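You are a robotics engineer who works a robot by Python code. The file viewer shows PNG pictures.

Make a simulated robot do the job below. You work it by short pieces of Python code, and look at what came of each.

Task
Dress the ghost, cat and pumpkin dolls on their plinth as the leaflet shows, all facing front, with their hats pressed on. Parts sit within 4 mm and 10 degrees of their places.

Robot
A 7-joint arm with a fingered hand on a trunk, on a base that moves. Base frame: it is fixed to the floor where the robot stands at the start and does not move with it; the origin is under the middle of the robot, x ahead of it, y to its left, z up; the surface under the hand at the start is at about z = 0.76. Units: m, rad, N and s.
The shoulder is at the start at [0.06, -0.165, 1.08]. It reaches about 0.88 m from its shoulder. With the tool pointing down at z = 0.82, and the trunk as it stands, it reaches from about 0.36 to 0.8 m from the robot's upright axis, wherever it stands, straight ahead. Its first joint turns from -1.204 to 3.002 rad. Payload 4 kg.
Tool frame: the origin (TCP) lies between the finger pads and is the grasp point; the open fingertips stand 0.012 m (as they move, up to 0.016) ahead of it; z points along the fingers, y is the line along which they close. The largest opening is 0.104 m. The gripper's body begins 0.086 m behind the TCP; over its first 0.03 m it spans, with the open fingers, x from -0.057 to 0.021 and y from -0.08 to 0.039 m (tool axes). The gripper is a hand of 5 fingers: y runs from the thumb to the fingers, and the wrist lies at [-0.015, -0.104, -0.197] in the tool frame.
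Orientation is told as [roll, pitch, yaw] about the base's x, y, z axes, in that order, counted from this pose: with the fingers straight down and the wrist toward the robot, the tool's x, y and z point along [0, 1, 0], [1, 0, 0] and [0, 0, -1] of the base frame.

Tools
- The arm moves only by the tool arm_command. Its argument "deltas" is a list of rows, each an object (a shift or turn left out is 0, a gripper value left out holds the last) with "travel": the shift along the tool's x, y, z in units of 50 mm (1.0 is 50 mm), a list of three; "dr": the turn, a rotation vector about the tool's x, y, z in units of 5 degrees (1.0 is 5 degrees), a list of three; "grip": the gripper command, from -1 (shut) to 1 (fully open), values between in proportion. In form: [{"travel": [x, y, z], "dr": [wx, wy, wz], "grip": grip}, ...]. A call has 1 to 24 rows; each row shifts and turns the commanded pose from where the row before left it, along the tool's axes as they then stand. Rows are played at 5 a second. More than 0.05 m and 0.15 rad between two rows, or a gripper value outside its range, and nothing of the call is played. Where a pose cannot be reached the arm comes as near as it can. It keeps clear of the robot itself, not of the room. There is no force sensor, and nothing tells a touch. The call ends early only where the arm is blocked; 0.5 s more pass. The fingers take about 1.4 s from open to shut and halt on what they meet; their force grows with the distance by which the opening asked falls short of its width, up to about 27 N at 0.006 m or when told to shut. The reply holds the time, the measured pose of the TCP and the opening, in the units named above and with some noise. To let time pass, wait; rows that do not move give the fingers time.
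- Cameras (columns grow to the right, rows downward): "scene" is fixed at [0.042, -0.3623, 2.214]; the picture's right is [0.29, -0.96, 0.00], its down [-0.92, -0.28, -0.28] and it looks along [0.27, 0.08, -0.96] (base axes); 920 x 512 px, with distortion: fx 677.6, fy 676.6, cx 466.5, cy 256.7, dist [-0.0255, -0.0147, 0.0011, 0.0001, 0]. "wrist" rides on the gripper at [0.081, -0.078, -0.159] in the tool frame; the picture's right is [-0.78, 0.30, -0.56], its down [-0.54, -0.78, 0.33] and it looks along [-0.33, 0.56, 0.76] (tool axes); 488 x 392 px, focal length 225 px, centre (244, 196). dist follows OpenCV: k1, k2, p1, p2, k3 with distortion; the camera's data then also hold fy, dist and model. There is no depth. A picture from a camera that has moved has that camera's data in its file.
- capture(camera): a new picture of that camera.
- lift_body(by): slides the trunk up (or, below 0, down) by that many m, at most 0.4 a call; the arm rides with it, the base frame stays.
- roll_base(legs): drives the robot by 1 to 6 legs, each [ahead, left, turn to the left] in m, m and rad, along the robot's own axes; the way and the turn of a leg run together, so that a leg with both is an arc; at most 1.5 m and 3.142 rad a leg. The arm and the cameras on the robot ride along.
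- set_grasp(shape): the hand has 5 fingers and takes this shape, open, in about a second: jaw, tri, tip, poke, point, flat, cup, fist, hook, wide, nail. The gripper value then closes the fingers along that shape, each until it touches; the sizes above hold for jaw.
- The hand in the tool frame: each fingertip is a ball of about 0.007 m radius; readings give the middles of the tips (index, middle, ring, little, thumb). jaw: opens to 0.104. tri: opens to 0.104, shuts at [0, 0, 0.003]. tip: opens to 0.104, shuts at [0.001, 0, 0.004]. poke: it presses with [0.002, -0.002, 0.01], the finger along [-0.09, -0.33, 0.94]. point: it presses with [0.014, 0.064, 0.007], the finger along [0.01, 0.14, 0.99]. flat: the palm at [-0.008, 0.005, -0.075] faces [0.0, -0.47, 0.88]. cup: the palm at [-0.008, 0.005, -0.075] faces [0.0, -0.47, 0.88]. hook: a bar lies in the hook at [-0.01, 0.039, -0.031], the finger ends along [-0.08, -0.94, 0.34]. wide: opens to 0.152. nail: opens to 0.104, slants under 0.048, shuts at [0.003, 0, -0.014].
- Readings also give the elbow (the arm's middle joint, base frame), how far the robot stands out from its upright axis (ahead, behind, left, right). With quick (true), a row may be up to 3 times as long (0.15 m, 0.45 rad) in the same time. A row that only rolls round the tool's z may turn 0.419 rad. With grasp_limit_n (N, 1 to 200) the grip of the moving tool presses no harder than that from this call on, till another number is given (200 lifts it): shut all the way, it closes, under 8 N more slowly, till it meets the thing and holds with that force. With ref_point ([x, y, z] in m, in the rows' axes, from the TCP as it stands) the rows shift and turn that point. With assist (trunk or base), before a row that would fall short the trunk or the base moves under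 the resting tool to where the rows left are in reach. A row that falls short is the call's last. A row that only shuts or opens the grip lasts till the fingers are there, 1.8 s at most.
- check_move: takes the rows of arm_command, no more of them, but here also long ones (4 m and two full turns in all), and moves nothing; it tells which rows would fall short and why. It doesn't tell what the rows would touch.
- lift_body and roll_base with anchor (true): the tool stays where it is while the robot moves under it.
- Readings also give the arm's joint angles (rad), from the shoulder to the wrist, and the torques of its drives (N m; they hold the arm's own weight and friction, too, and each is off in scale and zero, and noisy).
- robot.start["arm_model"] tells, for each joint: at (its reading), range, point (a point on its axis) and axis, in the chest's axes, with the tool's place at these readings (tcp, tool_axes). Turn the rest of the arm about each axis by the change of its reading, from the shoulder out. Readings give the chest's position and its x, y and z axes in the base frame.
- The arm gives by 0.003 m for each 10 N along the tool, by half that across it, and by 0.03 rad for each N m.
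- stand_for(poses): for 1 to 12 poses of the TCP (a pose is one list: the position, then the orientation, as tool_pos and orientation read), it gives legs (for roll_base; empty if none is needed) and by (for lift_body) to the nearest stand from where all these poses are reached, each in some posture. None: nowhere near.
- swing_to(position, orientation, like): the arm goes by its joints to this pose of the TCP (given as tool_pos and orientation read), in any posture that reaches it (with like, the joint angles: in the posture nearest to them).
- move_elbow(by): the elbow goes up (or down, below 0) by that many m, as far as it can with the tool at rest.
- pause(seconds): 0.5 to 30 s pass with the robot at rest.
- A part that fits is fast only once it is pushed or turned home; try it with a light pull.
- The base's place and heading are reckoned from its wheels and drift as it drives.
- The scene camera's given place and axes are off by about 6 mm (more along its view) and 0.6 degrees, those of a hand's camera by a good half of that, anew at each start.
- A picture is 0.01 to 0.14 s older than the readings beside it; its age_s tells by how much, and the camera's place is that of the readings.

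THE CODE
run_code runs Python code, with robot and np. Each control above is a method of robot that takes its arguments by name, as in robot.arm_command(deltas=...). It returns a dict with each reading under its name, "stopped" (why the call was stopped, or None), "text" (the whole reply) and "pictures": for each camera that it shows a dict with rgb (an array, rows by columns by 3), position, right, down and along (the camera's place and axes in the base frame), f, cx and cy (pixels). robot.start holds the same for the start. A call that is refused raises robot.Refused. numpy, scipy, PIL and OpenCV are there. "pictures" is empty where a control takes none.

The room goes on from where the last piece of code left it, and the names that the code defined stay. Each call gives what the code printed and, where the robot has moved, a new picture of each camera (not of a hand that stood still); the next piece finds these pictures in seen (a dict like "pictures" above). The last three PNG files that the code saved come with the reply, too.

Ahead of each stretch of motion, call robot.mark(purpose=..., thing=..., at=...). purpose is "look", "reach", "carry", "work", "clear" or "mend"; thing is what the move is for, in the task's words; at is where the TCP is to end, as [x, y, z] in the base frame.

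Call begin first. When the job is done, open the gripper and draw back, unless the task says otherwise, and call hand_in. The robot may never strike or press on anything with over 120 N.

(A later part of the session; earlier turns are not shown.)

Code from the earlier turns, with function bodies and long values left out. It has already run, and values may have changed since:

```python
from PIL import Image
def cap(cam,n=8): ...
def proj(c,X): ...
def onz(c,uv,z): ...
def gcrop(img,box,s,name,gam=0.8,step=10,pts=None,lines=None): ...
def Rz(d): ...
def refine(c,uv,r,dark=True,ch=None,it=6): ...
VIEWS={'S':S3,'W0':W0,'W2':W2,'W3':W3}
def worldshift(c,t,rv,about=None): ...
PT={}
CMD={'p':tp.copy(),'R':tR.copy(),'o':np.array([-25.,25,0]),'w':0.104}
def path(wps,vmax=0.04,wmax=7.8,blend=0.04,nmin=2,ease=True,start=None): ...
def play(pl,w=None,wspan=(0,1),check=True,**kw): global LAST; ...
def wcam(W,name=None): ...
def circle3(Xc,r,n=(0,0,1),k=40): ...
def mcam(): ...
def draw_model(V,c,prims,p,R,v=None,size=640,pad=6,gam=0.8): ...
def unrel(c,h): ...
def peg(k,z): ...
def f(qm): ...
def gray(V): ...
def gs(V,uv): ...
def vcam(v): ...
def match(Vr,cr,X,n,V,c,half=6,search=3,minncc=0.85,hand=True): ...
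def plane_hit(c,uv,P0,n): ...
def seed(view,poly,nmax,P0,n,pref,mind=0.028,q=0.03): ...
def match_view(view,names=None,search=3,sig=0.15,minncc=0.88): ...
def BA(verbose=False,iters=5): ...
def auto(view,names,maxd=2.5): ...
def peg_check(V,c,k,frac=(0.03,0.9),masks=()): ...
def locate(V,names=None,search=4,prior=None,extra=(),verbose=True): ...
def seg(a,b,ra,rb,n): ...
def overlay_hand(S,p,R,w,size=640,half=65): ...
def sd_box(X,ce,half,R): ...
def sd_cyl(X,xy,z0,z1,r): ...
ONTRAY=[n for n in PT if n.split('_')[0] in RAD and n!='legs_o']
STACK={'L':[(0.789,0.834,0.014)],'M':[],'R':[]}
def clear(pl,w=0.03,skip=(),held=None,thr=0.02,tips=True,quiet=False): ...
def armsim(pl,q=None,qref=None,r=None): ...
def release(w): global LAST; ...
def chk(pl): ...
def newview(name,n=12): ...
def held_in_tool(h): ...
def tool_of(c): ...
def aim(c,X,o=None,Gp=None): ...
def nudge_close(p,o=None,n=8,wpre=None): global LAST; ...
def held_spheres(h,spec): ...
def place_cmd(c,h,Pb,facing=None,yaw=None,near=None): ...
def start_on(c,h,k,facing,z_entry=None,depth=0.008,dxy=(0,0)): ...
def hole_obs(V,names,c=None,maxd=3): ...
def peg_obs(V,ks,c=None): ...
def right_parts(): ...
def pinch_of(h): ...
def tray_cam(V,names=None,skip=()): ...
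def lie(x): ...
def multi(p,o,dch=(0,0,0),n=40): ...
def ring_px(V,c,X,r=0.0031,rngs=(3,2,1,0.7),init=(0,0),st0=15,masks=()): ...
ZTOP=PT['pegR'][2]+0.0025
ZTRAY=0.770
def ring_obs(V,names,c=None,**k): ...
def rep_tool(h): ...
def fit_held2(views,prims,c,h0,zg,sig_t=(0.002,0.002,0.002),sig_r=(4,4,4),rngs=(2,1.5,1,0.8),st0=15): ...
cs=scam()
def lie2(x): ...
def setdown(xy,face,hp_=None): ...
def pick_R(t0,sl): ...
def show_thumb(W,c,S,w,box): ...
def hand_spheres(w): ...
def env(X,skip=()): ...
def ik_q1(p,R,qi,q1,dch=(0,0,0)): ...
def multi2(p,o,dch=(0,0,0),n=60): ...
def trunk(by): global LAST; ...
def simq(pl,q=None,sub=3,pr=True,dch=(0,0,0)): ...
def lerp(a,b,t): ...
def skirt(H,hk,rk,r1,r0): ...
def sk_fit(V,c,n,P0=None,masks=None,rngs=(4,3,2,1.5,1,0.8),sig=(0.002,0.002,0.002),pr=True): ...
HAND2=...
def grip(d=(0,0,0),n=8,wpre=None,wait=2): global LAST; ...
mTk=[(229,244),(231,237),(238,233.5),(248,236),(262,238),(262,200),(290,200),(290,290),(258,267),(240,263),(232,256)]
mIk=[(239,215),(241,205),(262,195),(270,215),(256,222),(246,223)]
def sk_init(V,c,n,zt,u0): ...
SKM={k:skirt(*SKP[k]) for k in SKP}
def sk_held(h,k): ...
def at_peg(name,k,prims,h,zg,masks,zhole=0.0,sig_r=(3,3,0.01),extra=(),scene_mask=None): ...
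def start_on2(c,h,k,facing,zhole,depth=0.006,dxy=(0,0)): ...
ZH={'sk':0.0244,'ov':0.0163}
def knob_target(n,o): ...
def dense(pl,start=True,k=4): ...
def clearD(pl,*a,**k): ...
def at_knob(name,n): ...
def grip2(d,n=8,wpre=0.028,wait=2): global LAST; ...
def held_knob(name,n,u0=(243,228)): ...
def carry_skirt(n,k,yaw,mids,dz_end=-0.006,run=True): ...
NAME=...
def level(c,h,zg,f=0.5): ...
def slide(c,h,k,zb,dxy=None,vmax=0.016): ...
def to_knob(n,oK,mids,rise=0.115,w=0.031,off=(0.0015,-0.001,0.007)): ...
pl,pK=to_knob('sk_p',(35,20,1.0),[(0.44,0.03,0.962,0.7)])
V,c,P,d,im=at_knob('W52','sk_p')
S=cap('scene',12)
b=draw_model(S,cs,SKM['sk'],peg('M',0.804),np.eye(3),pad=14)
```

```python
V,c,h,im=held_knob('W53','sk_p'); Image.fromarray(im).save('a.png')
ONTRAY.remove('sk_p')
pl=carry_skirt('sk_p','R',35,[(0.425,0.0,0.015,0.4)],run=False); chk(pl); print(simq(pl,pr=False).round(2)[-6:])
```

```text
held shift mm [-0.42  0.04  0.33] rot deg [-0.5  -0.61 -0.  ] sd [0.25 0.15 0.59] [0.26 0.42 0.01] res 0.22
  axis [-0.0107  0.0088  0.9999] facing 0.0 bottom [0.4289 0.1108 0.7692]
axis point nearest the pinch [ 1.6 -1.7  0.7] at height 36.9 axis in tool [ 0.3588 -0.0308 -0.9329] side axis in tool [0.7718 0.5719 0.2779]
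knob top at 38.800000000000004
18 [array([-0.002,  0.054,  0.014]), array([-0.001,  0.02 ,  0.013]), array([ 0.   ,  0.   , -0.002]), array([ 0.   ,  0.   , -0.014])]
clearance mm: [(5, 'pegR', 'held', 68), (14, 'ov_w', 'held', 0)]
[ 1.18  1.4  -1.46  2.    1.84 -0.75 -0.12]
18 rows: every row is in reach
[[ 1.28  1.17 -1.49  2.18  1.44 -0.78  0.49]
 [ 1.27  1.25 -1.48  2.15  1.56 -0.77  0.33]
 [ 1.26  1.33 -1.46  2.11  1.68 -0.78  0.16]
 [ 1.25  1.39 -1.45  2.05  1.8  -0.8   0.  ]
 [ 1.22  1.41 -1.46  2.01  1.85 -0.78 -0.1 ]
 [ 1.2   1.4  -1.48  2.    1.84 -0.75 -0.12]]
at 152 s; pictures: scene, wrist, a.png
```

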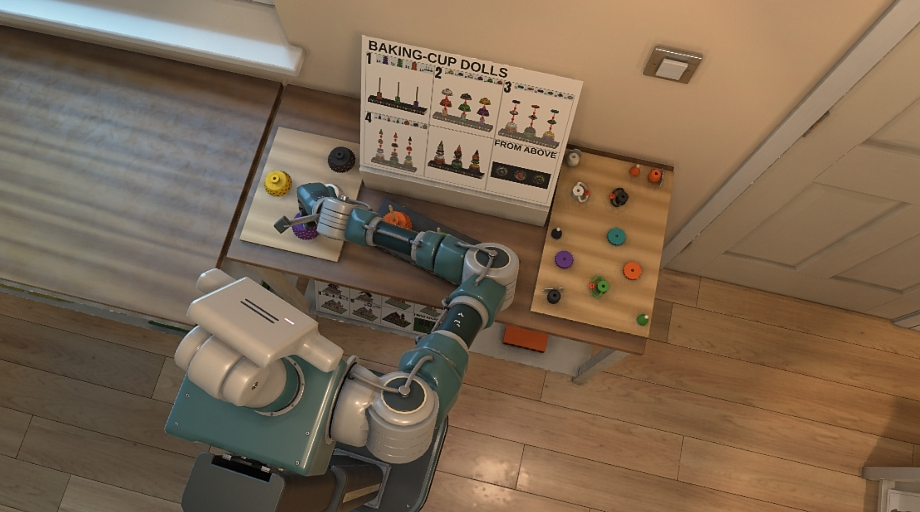

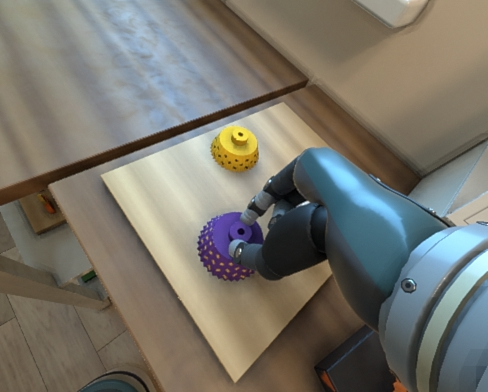

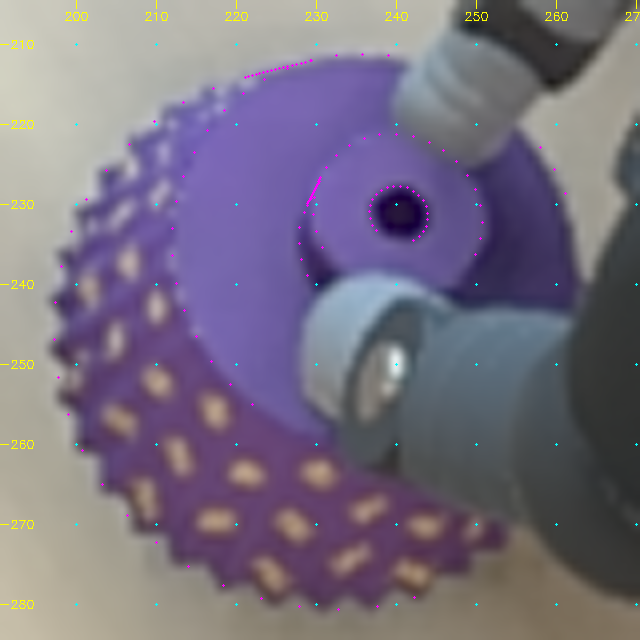

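```python
def tray_fix(V,names,c=None):
    c=c or wcam(V); sh=[]
    for n in names:
        P,_=sk_fit(V,c,n,sig=(0.003,0.003,0.0001),pr=False); sh.append(P-np.r_[PT[n][:2],ZTRAY])
    return worldshift(c,-np.mean(sh,0)*[1,1,0],[0,0,0])
for v,n,ref in (('W52','sk_p','ov_y'),('W53','sk_p','ov_y'),('W47','sk_g','sk_p'),('W48','sk_g','sk_p'),('W39','sk_o','ov_y'),('W42','sk_o','ov_y')):
    VV=VIEWS[v]; cc=tray_fix(VV,[ref]); pt,Rt=tool_of(cc); u=refine(VV,np.array([241.5,230.]),5.0,True); u=refine(VV,u,4.0,True)
    print(v,'tool',(pt*1e3).round(1),'hole px',u.round(1),'hole',(onz(cc,u,PT[n][2])*1e3).round(1))
m=mcam(); ims=[]
for v,tp in (('W42',[[0.0009,0.0173,0.0033],[0.0001,-0.0129,0.0022]]),('W48',[[0.0014,0.0153,0.004],[0.0004,-0.015,0.0031]]),('W53',[[-0.0001,0.0139,0.0039],[-0.0002,-0.0167,0.0026]])):
    ls=[proj(m,circle3(np.array(t),0.007,m['position']-np.array(t),k=30)) for t in tp]+[proj(m,np.array(tp))]
    ims.append(gcrop(VIEWS[v]['rgbf'],(220,200,270,265),12,None,lines=ls,gam=0.7))
Image.fromarray(np.hstack(ims)).save('a.png')
```

```text
W52 tool [430.8 109.3 816.3] hole px [240.5 231.1] hole [430.6 111.9 809. ]
W53 tool [432.4 109.8 809.5] hole px [240.7 231.2] hole [429.4 111.  809. ]
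W47 tool [404.2 189.2 814.5] hole px [244.4 231.1] hole [406.4 189.4 809. ]
W48 tool [407.8 187.8 811.4] hole px [240.9 229.9] hole [406.7 190.4 809. ]
W39 tool [594.7 196.7 810.2] hole px [242.4 228.2] hole [595.8 199.4 809. ]
W42 tool [597.5 198.9 812.3] hole px [243.  228.3] hole [599.9 201.3 809. ]
at 152 s; pictures: a.png
```

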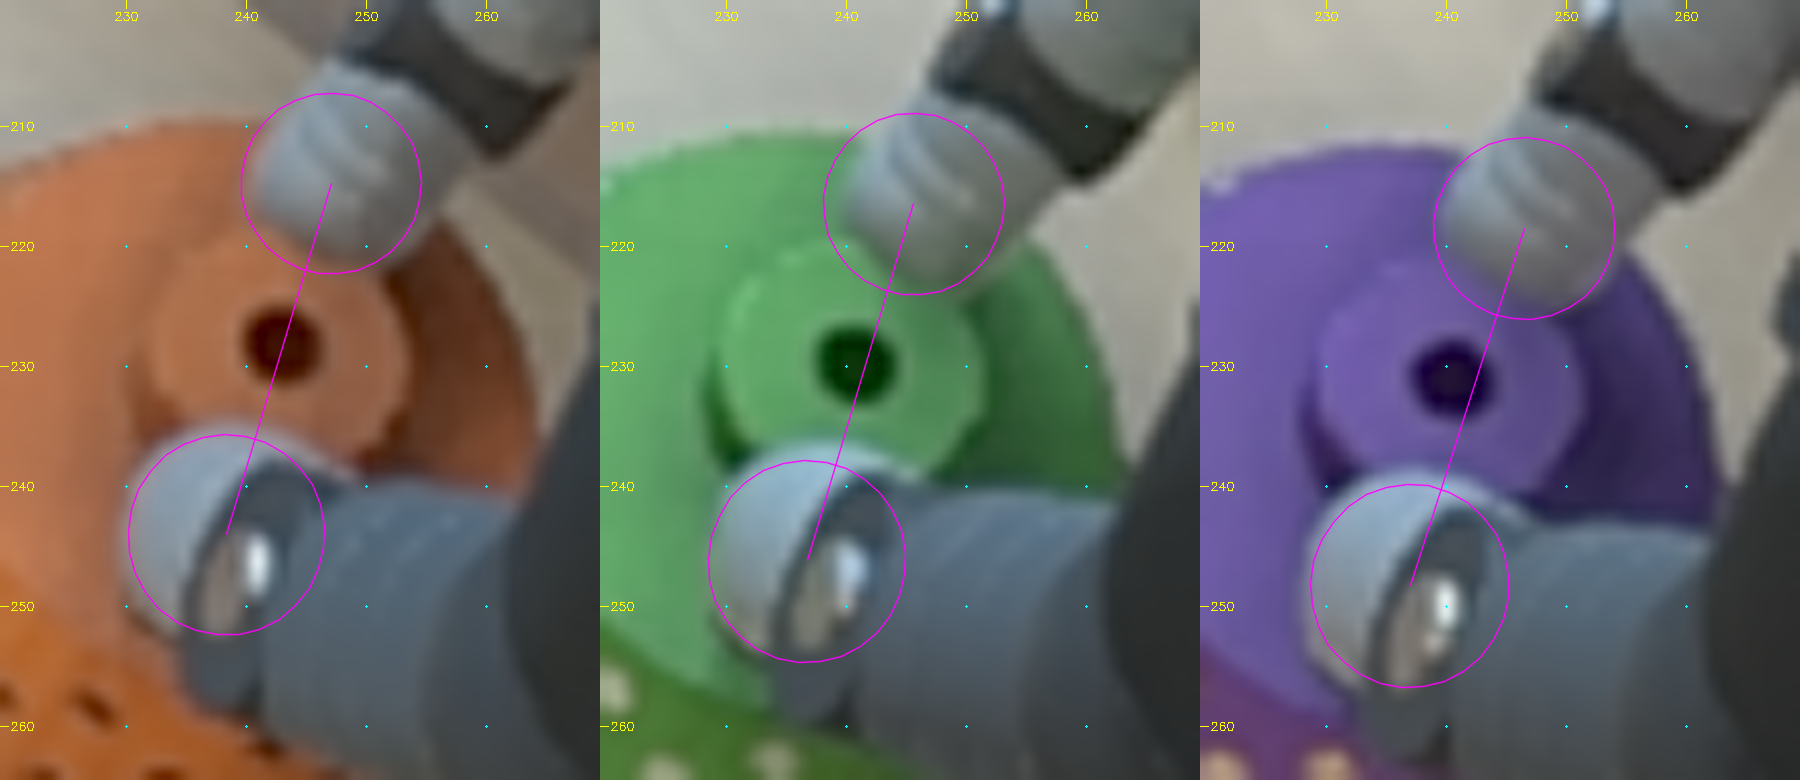

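```python
G2=np.array([0.0,0.0003,0.0035]); ONTRAY.append('sk_p'); PT['sk_p']=np.array([0.4294,0.1110,0.809])
dd=Rz(35)@np.array([-0.0008,0.0017,0])
r=play([(CMD['p'],CMD['o']),(CMD['p']+dd,CMD['o'])],w=0.026,wspan=(0,0.5))
```

```text
t 153.7 stopped None pos [0.432  0.1108 0.812 ] err mm [0.8 0.6 1. ] rot err mrad [-3.  6. -8.] w 0.0253 
  q [0.99, 0.229, -1.656, 1.634, 0.595, -0.792, 1.175] elbow [0.3482, -0.3239, 1.0572] tq [16.44, -1.77, 5.88, 4.91, -0.3, 0.56, 0.0] tips [0.0006, 0.0186, 0.0043] [-0.0005, -0.0213, 0.0025] trunk [-0.737, 0.173]
at 154 s; pictures: scene, wrist
```

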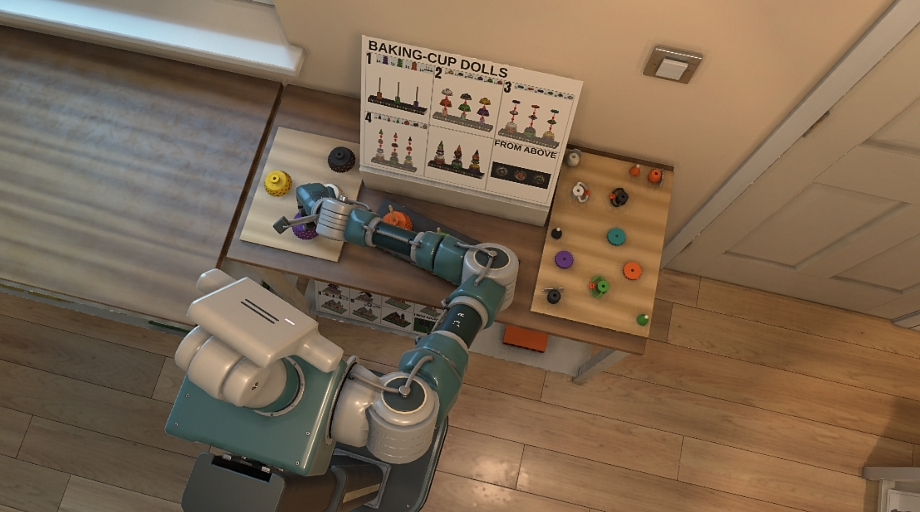

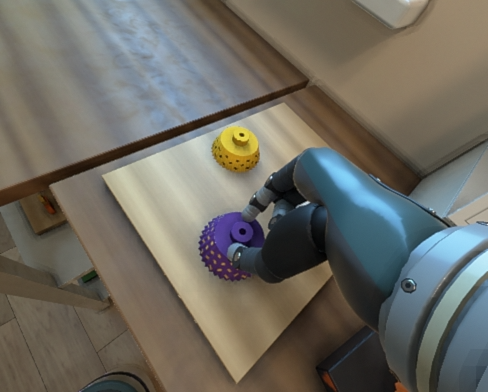

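```python
V,c,P,d,im=at_knob('W54','sk_p'); Image.fromarray(im).save('a.png')
```

```text
sk_p shift [ 0.46  0.32 -1.44] sd [0.2  0.1  0.46] res 0.19
at [0.43   0.1113 0.8076] knob top rel pinch [-0.52 -0.01  0.47] along/across [-0.44  0.29  0.47] tool-cmd [-0.2 -0.  -0.6]
at 154 s; pictures: a.png
```

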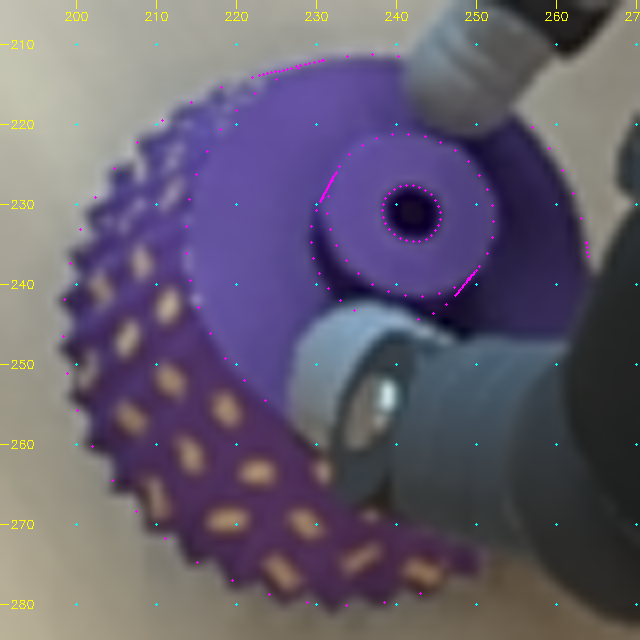

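```python
r=grip([0,0,-0.0004],5); print('tip gap',round(r['fingertips'][0][1]-r['fingertips'][4][1]-0.014,4))
```

```text
t 155.0 stopped None pos [0.4319 0.111  0.8121] err mm [0.7 0.8 1.5] rot err mrad [-1.  7. -7.] w 0.0146 
  q [0.99, 0.229, -1.656, 1.634, 0.597, -0.791, 1.175] elbow [0.3482, -0.3239, 1.0572] tq [16.63, -1.21, 5.63, 5.06, -0.22, 0.39, -0.02] tips [0.0008, 0.0119, 0.0048] [0.0, -0.0176, 0.003] trunk [-0.737, 0.173]
tip gap 0.0155
at 155 s; pictures: scene, wrist
```

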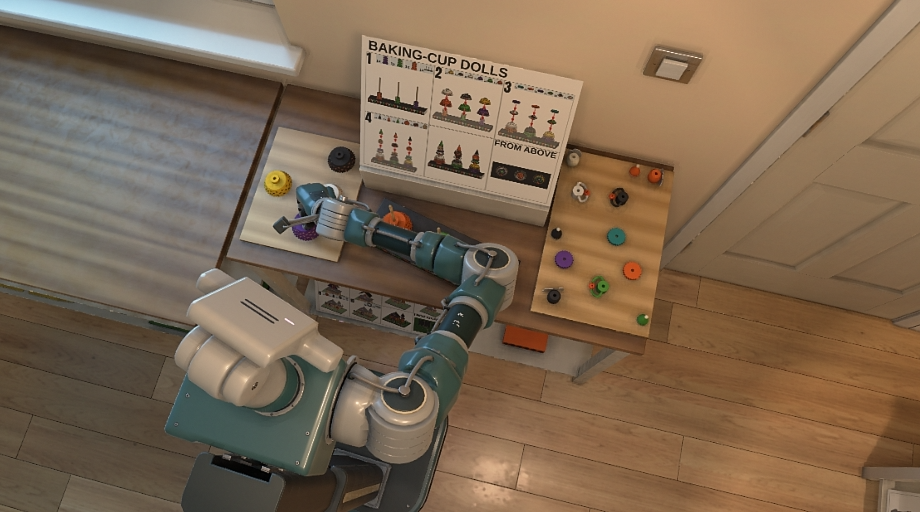

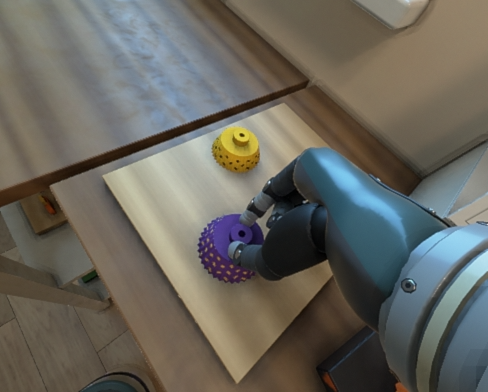

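```python
V,c,h,im=held_knob('W55','sk_p'); Image.fromarray(im).save('a.png')
ONTRAY.remove('sk_p')
pl=carry_skirt('sk_p','R',35,[(0.425,0.0,0.015,0.4)],run=False); chk(pl)
```

```text
held shift mm [-0.18  0.03 -0.25] rot deg [ 0.12 -0.64  0.  ] sd [0.26 0.16 0.6 ] [0.27 0.39 0.01] res 0.2
  axis [-0.0111 -0.0022  0.9999] facing -0.0 bottom [0.4282 0.1102 0.7695]
axis point nearest the pinch [ 0.2 -3.   0.2] at height 37.7 axis in tool [ 0.3499 -0.0345 -0.9362] side axis in tool [0.7751 0.5719 0.2686]
knob top at 38.800000000000004
18 [array([-0.003,  0.054,  0.014]), array([-0.001,  0.02 ,  0.013]), array([ 0.   ,  0.   , -0.002]), array([ 0.   ,  0.   , -0.014])]
clearance mm: [(5, 'pegR', 'held', 68), (16, 'ov_w', 'held', 0)]
[ 1.19  1.4  -1.46  2.    1.82 -0.76 -0.09]
18 rows: every row is in reach
at 155 s; pictures: scene, wrist, a.png
```

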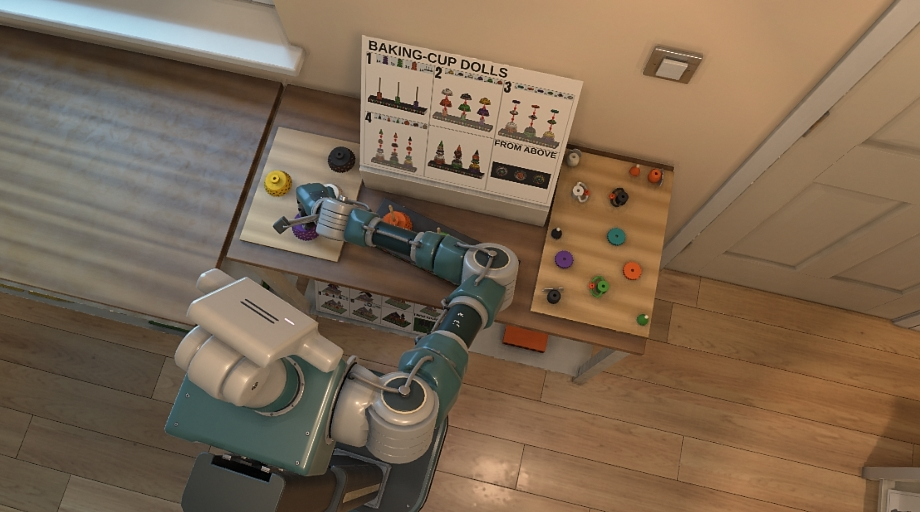

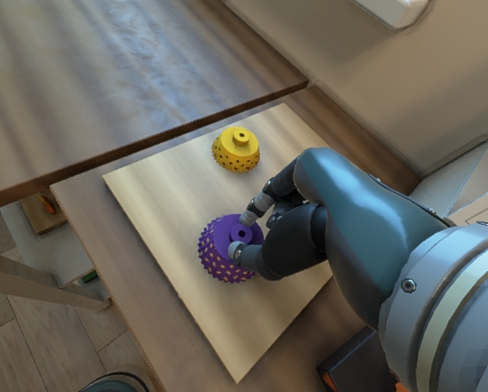

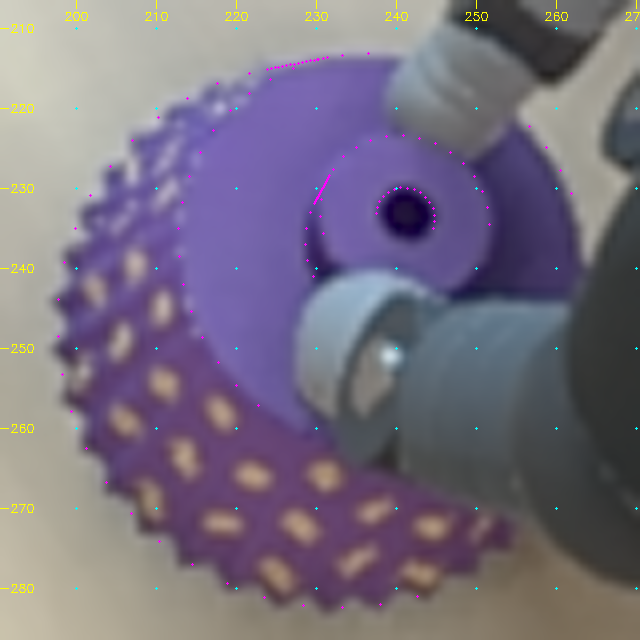

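```python
robot.mark(purpose='carry',thing='purple skirt',at=[float(a) for a in peg('R',0.845)])
r=play([(CMD['p']+[0,0,z],CMD['o']) for z in (0.004,0.012,0.022)])
```

```text
t 156.0 stopped None pos [0.4309 0.1112 0.8316] err mm [-0.3  1.  -1. ] rot err mrad [-3.  9. -7.] w 0.0129 
  q [1.016, 0.237, -1.637, 1.681, 0.623, -0.834, 1.178] elbow [0.3534, -0.3262, 1.0669] tq [18.86, -1.66, 7.15, 5.68, -0.25, 0.92, -0.06] tips [0.0003, 0.013, 0.0039] [0.0006, -0.0167, 0.0021] trunk [-0.737, 0.173]
at 156 s; pictures: scene, wrist
```

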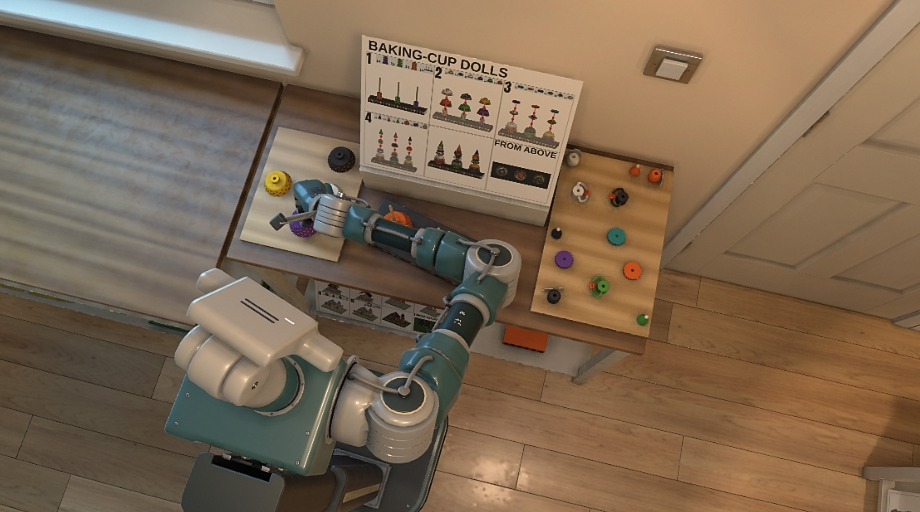

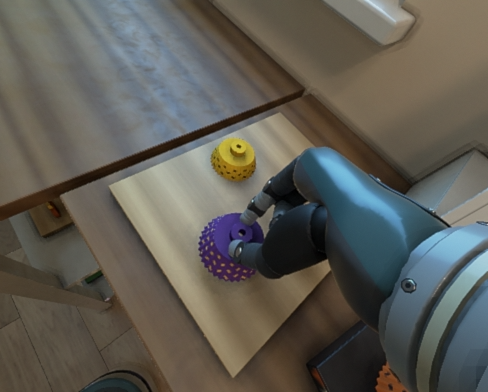

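```python
h0=h; V=newview('W56'); c=wcam(V)
mTk2=[(226,250),(229,242),(238,238),(248,241),(262,241),(262,200),(290,200),(290,290),(258,272),(238,268),(229,260)]; mIk2=[(237,219),(241,205),(262,195),(270,215),(256,226),(246,227),(240,224)]
MK=[HAND2,mTk,mIk,mTk2,mIk2]
h,im=fit_held2([(V,c,MK)],SKM['sk'],c,h,0.037,sig_t=(0.001,0.001,0.001),sig_r=(3,3,0.01)); rep_tool(h)
Image.fromarray(im).save('a.png')
```

```text
held shift mm [ 1.14  0.99 -0.22] rot deg [-0.83 -0.02  0.  ] sd [0.24 0.15 0.56] [0.25 0.41 0.01] res 0.2
  axis [-0.0112  0.0139  0.9998] facing 0.2 bottom [0.4287 0.1118 0.7908]
axis point nearest the pinch [ 0.4 -1.5  0.2] at height 38.0 axis in tool [ 0.3612 -0.0265 -0.9321] side axis in tool [0.77   0.5723 0.2821]
at 156 s; pictures: a.png
```

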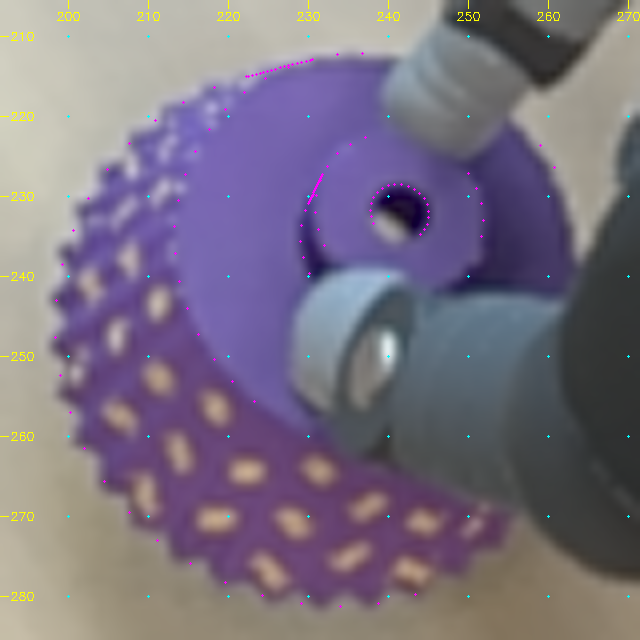

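```python
def carry_skirt(n,k,yaw,mids,dz_end=-0.006,run=True,lift=0.06,off=(0.002,0,0)):
    pa,oa=place_cmd(c,h,peg(k,ZTOP+0.008),yaw=yaw); pa=pa+off; p0=CMD['p'].copy(); o0=CMD['o'].copy()
    wps=[(p0+[0,0,lift],o0)]+[((x,y,pa[2]+dz),o0+(oa-o0)*f) for x,y,dz,f in mids]+[(pa+[0,0,0.014],oa),(pa+[0,0,dz_end-0.008],oa)]
    pl=path(wps,vmax=0.038,wmax=6,blend=0.04); s0=(p0,o0)
    if lift>0.05: pl=[lerp(s0,pl[0],0.3)]+pl
    print(len(pl),[(p-pa).round(3) for p,o in pl[-4:]]); clearD(pl[:-1],0.019,held=sk_held(h,n[:2]),thr=0.02,skip=('table',)); print(simq(pl[::2]+[pl[-1]],pr=False)[-1].round(2))
    if run:
        robot.mark(purpose='carry',thing=NAME[n],at=[float(a) for a in peg(k,0.85)]); play(pl)
    return pl
pl=carry_skirt('sk_p','R',35,[(0.425,0.0,0.015,0.4)],lift=0.04)
```

```text
15 [array([-0.003,  0.062,  0.014]), array([-0.001,  0.024,  0.013]), array([ 0.   ,  0.   , -0.001]), array([ 0.   ,  0.   , -0.014])]
clearance mm: [(6, 'pegR', 'held', 56), (20, 'pegM', 'held', 46)]
[ 1.17  1.4  -1.44  2.    1.84 -0.75 -0.11]
t 159.5 stopped None pos [ 0.4394 -0.3068  0.9613] err mm [-0.2 -1.2 -0.5] rot err mrad [-5.  7. -5.] w 0.0129 
  q [1.175, 1.389, -1.449, 2.009, 1.805, -0.756, -0.068] elbow [0.1437, -0.5965, 1.2173] tq [11.98, 3.25, 7.65, 2.75, 0.46, 0.86, 0.04] tips [0.0013, 0.0147, 0.0034] [0.0006, -0.0167, 0.0021] trunk [-0.737, 0.173]
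at 159 s; pictures: scene, wrist
```

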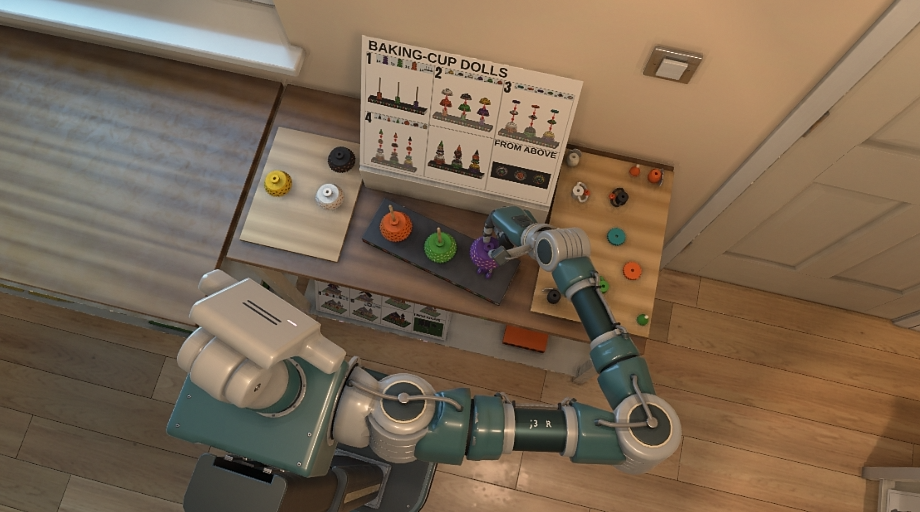

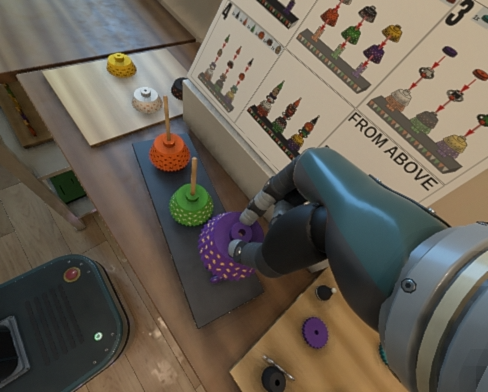

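```python
V,c,h,im=at_peg('W57','R',SKM['sk'],h,0.037,MK,zhole=ZH['sk'])
peg_check(V,c,'M',frac=(0.03,0.5)); S=cap('scene',12)
b=draw_model(S,cs,SKM['sk'],*unrel(c,h),pad=10)
Image.fromarray(np.hstack([im,b])).save('a.png')
```

```text
located by 27 corr [-0.2  0.1 -0.7  1.6  0.7  0.3] res px 0.041
pegs seen 1 tool minus cmd [-1.1 -0.5 -1.4] [-4. 10. -5.]
held shift mm [-0.11  0.24  0.17] rot deg [ 2.35 -2.15  0.  ] sd [0.25 0.16 0.6 ] [0.31 0.47 0.01] res 0.21
  axis [-0.0278 -0.0367  0.9989] facing 0.3 bottom [ 0.4373 -0.3039  0.9194]
axis point nearest the pinch [ 0.6 -1.5  0.4] at height 37.7 axis in tool [ 0.3491 -0.0808 -0.9336] side axis in tool [0.7847 0.5699 0.2441]
hole entry minus peg top [ 1.1   0.18 17.21]
peg M seen offset along [ 0.84 -0.54  0.  ] mm: 0.12 0.0 n 40
at 159 s; pictures: a.png
```

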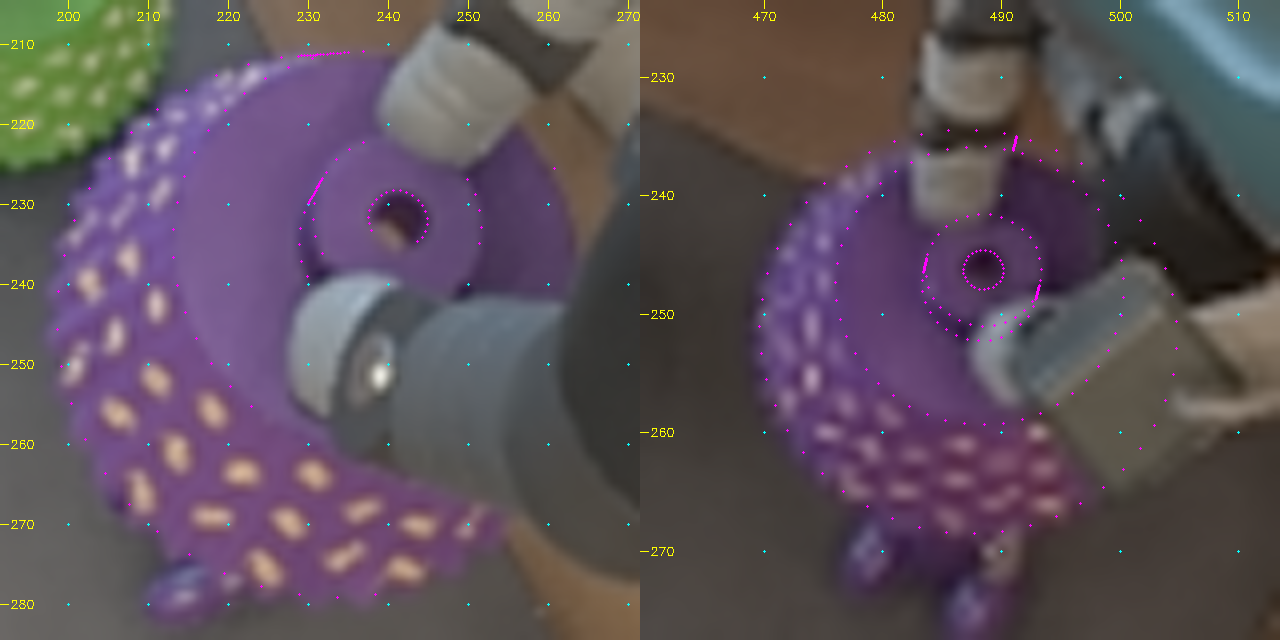

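```python
r=start_on2(c,level(c,h,0.037,0.1),'R',None,ZH['sk'],depth=0.008,dxy=(-0.0004,0))
```

```text
move [ -1.    0.5 -17.3] [-0.9 -0.7  2.4]
t 161.7 stopped None pos [ 0.4382 -0.3043  0.9367] err mm [-0.4  0.8  0.2] rot err mrad [-4.  0. -5.] w 0.0129 
  q [1.145, 1.358, -1.47, 1.997, 1.731, -0.742, -0.03] elbow [0.1552, -0.5943, 1.2089] tq [12.56, 3.46, 7.46, 3.43, 0.54, 0.89, 0.1] tips [0.0013, 0.0147, 0.0034] [0.0006, -0.0167, 0.0021] trunk [-0.737, 0.173]
at 162 s; pictures: scene, wrist
```

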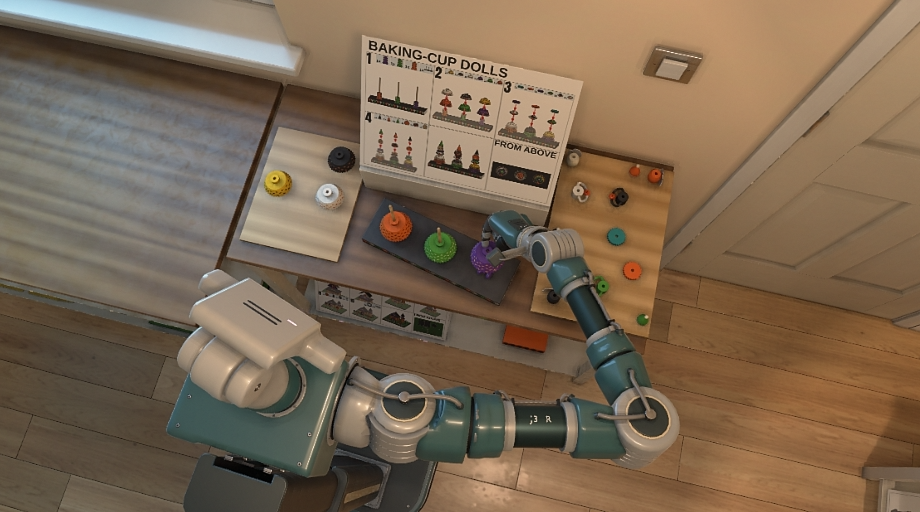

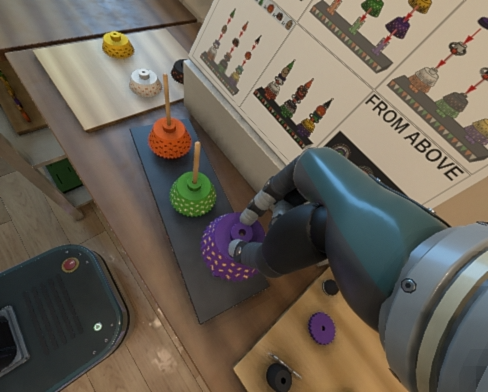

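```python
V,c,h,im=at_peg('W58','R',SKM['sk'],h,0.037,MK,zhole=ZH['sk'])
b=gcrop(V['rgbf'],(225,210,261,246),640/36,None,gam=0.55)
Image.fromarray(np.hstack([im,b[:640]])).save('a.png')
```

```text
located by 23 corr [-0.4 -0.6 -0.8  0.2 -0.7 -0.6] res px 0.048
pegs seen 1 tool minus cmd [-2.   0.7  0.3] [-6.  1. -7.]
held shift mm [ 0.16 -0.41  0.25] rot deg [-2.34 -0.98  0.  ] sd [0.28 0.14 0.69] [0.26 0.41 0.01] res 0.19
  axis [-0.028   0.0387  0.9989] facing 0.4 bottom [ 0.4354 -0.3055  0.8961]
axis point nearest the pinch [ 0.2 -1.6  0.2] at height 37.5 axis in tool [ 0.3895 -0.0712 -0.9183] side axis in tool [0.7698 0.5726 0.2822]
hole entry minus peg top [-0.76  0.4  -6.11]
at 162 s; pictures: a.png
```

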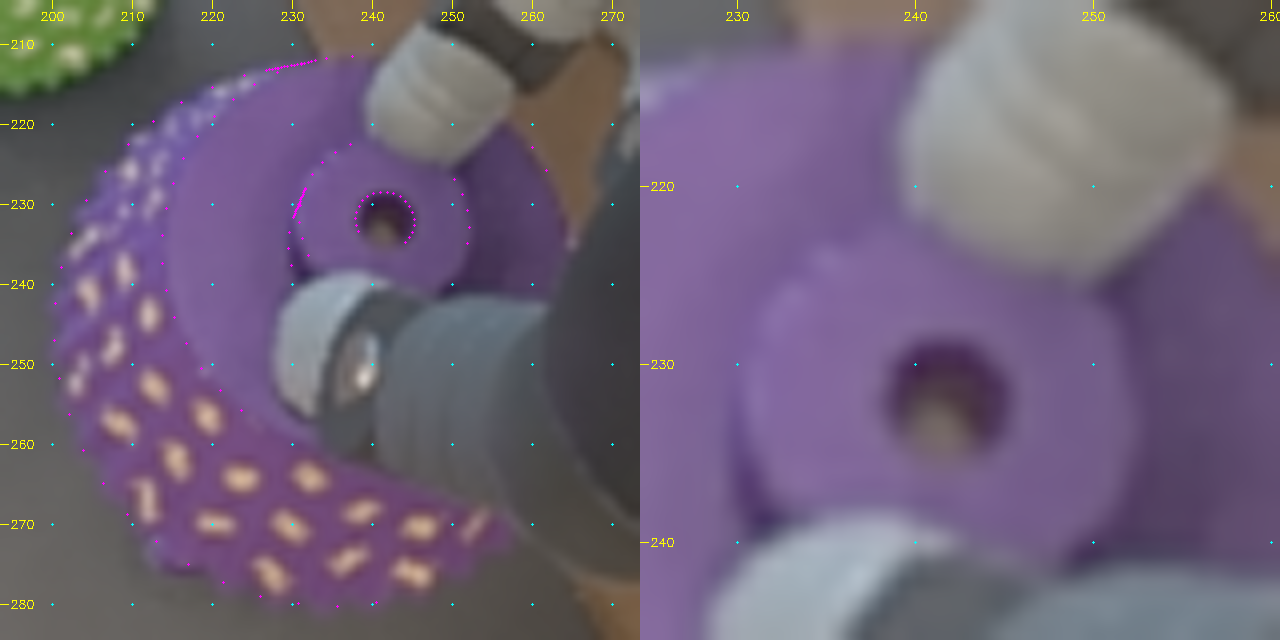

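```python
def slide(c,h,k,zb,dxy=None,vmax=0.016):
    p_,R_=unrel(c,h); dz=zb-p_[2]; d=np.zeros(2) if dxy is None else np.array(dxy)
    pl=path([(CMD['p']+[d[0],d[1],-0.008],CMD['o']),(CMD['p']+[d[0],d[1],dz],CMD['o'])] if dz<-0.016 else [(CMD['p']+[d[0],d[1],dz],CMD['o'])],vmax=vmax,blend=0.003); clearD(pl,0.02,skip=('doll'+k,),thr=0.015,tips=False); print('down',round(dz,4)); return play(pl)
r=slide(c,h,'R',0.8040,dxy=(0.0006,-0.0007))
STACK['R']=list(STACK['L'])
```

```text
clearance mm: [(9, 'pegR', 'thumb', 11)]
down -0.0921
t 163.8 stopped None pos [ 0.4368 -0.3067  0.8443] err mm [-2.4 -0.9 -0.1] rot err mrad [-2.  2. -5.] w 0.0128 
  q [1.051, 1.264, -1.607, 1.855, 1.738, -0.548, -0.166] elbow [0.1744, -0.5827, 1.1808] tq [11.43, 3.82, 5.71, 3.67, 0.28, 0.28, 0.04] tips [0.0013, 0.0147, 0.0034] [0.0002, -0.0163, 0.0039] trunk [-0.737, 0.173]
at 164 s; pictures: scene, wrist
```

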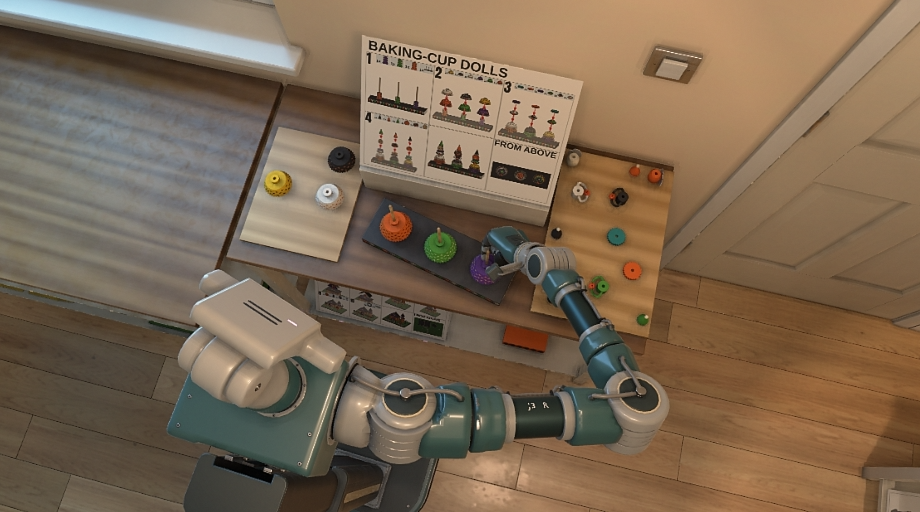

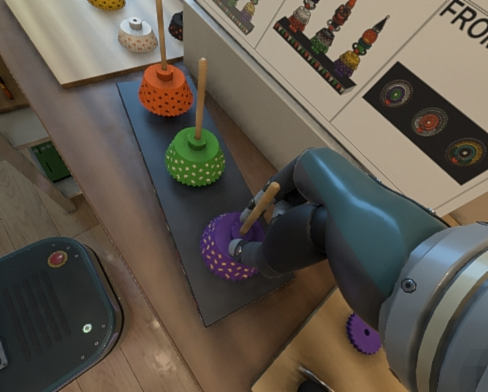

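```python
V,c,h,im=at_peg('W59','R',SKM['sk'],h,0.037,MK+[[(238,222),(270,180),(282,186),(250,236),(238,236)]],zhole=ZH['sk'])
P,im1=sk_fit(V,c,'sk_g',P0=peg('M',0.804),sig=(0.0004,0.0004,0.002),rngs=(2,1.5,1,0.8)); P2,im2=sk_fit(V,c,'sk_o',P0=peg('L',0.804),sig=(0.0004,0.0004,0.002),rngs=(2,1.5,1,0.8))
Image.fromarray(np.hstack([im,im1,im2])).save('a.png')
Image.fromarray(gcrop(V['rgbf'],(260,0,488,200),5,None,step=0)).save('b.png')
pl,pK=to_knob('ov_w',(-15,15,-1.5),[(0.45,-0.05,0.965,0.6)],off=(0.001,-0.001,0.007))
```

```text
located by 6 corr [ 0.9 -0.1 -1.  -0.5 -2.3  2. ] res px 0.183
pegs seen 1 tool minus cmd [-2.4  0.   1. ] [-4.  2. -4.]
held shift mm [ 0.68  0.52 -0.96] rot deg [ 0.1  -0.31  0.  ] sd [0.34 0.24 0.98] [0.37 0.51 0.01] res 0.28
  axis [-0.0329  0.0343  0.9989] facing 0.5 bottom [ 0.4365 -0.3062  0.8038]
axis point nearest the pinch [ 0.3 -0.8  0.2] at height 38.4 axis in tool [ 0.3909 -0.0766 -0.9172] side axis in tool [0.7703 0.5727 0.2805]
hole entry minus peg top [  0.18  -0.43 -98.42]
sk_g shift [-0.32 -0.05 -0.08] sd [0.16 0.23 0.34] res 0.14
sk_o shift [ 0.11 -0.24 -1.32] sd [0.17 0.38 0.31] res 0.2
clearance mm: [(0, 'dollR', 'itip', 0), (5, 'ov_w', 'ttip', 64), (8, 'pegR', 'ttip', 10)]
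16 rows: every row is in reach
[ 0.91  0.06 -1.58  1.5   0.2  -1.41  1.92]
at 164 s; pictures: scene, wrist, a.png, b.png
```

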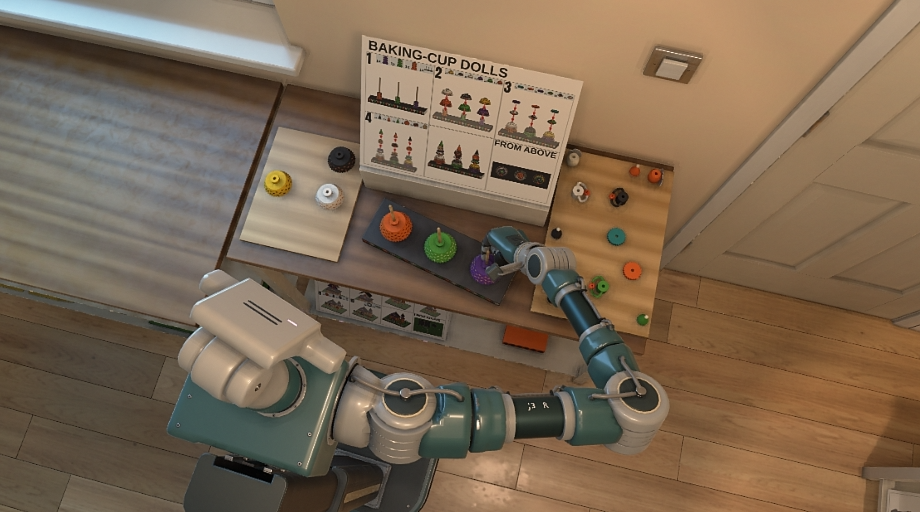

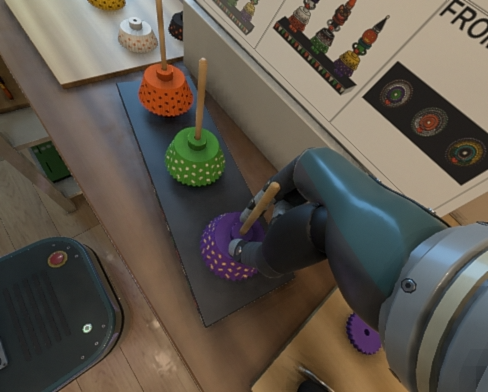

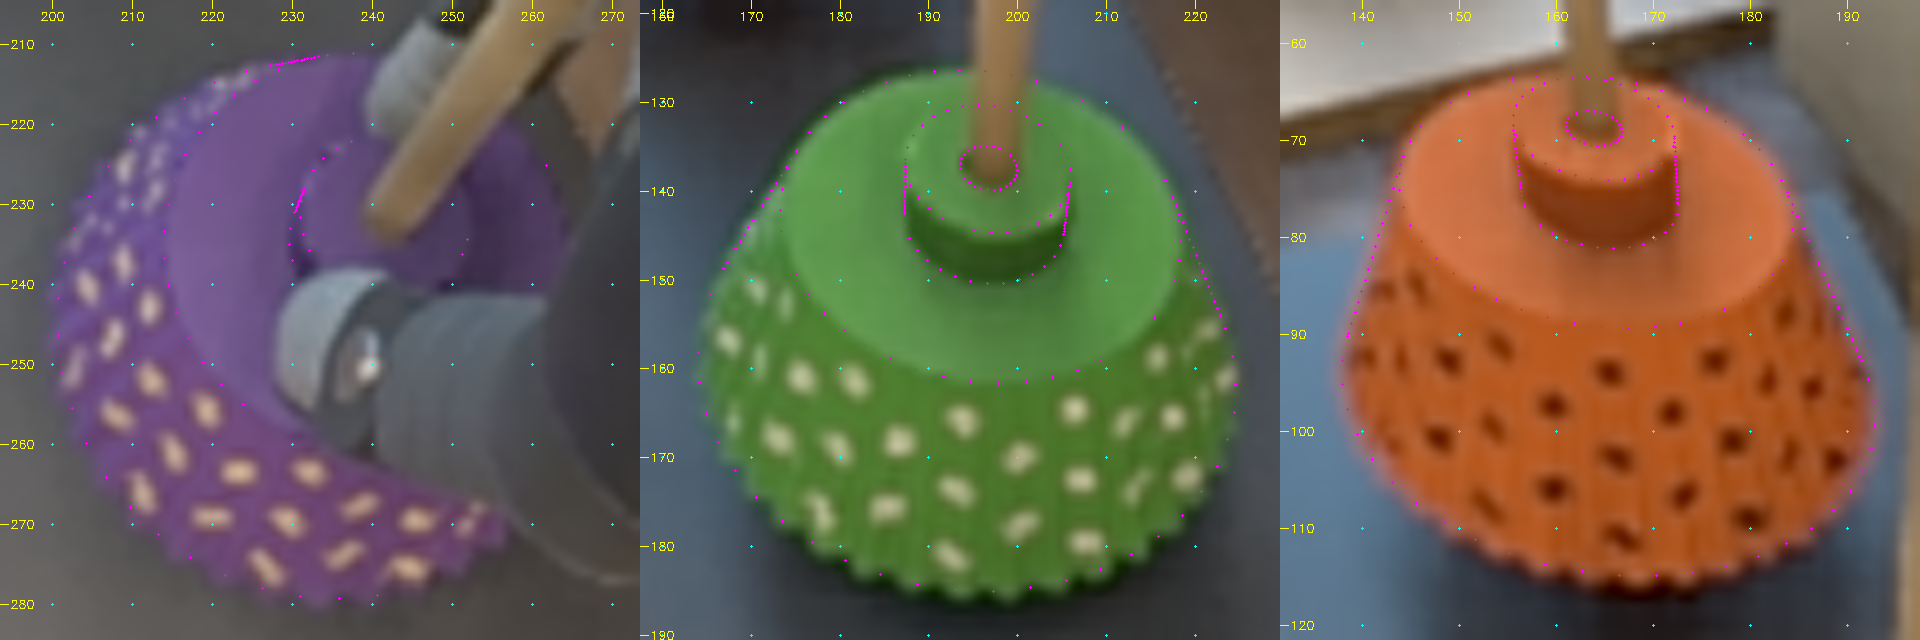

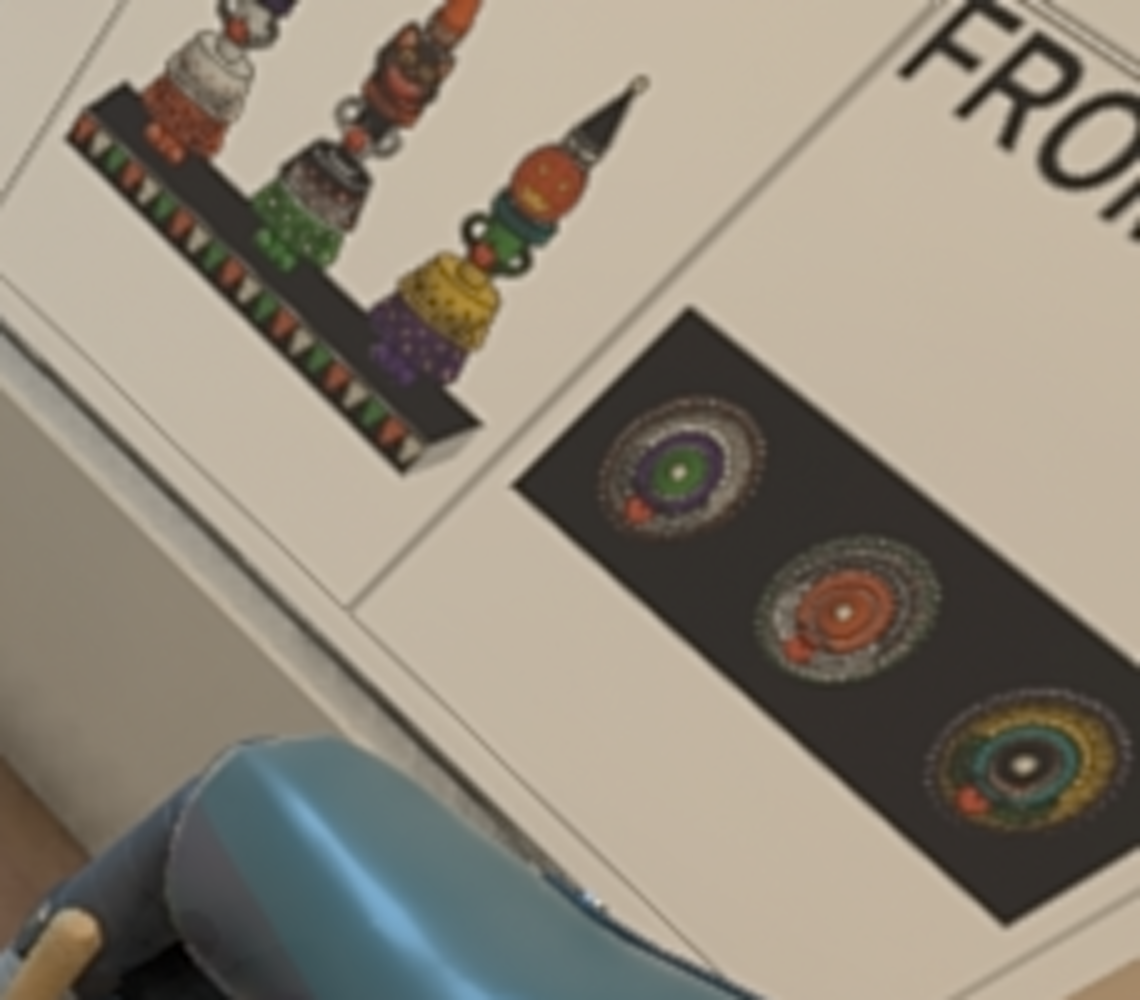

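```python
robot.mark(purpose='clear',thing='purple skirt',at=[float(a) for a in CMD['p']+[0,0,0.11]])
r=release(0.031)
robot.mark(purpose='reach',thing='white over-skirt',at=[float(a) for a in pK]); r=play(pl)
```

```text
t 165.3 stopped None pos [ 0.4365 -0.305   0.8439] err mm [-2.7  0.8 -0.5] rot err mrad [-2.  2. -5.] w 0.0335 
  q [1.051, 1.262, -1.607, 1.854, 1.735, -0.548, -0.162] elbow [0.1744, -0.5827, 1.1808] tq [13.06, 3.49, 6.82, 3.18, 0.41, 0.81, 0.0] tips [-0.0004, 0.023, 0.0041] [0.0001, -0.0239, 0.003] trunk [-0.737, 0.173]
t 169.6 stopped None pos [0.5068 0.0823 0.8088] err mm [-0.7 -0.9 -0.8] rot err mrad [-9.  4. -3.] w 0.0335 
  q [0.958, 0.052, -1.642, 1.506, 0.243, -1.41, 1.972] elbow [0.3457, -0.2652, 1.0479] tq [18.07, -2.6, 6.25, 6.03, -0.92, 0.15, -0.03] tips [-0.0004, 0.023, 0.0041] [0.0001, -0.0239, 0.003] trunk [-0.737, 0.173]
at 170 s; pictures: scene, wrist
```

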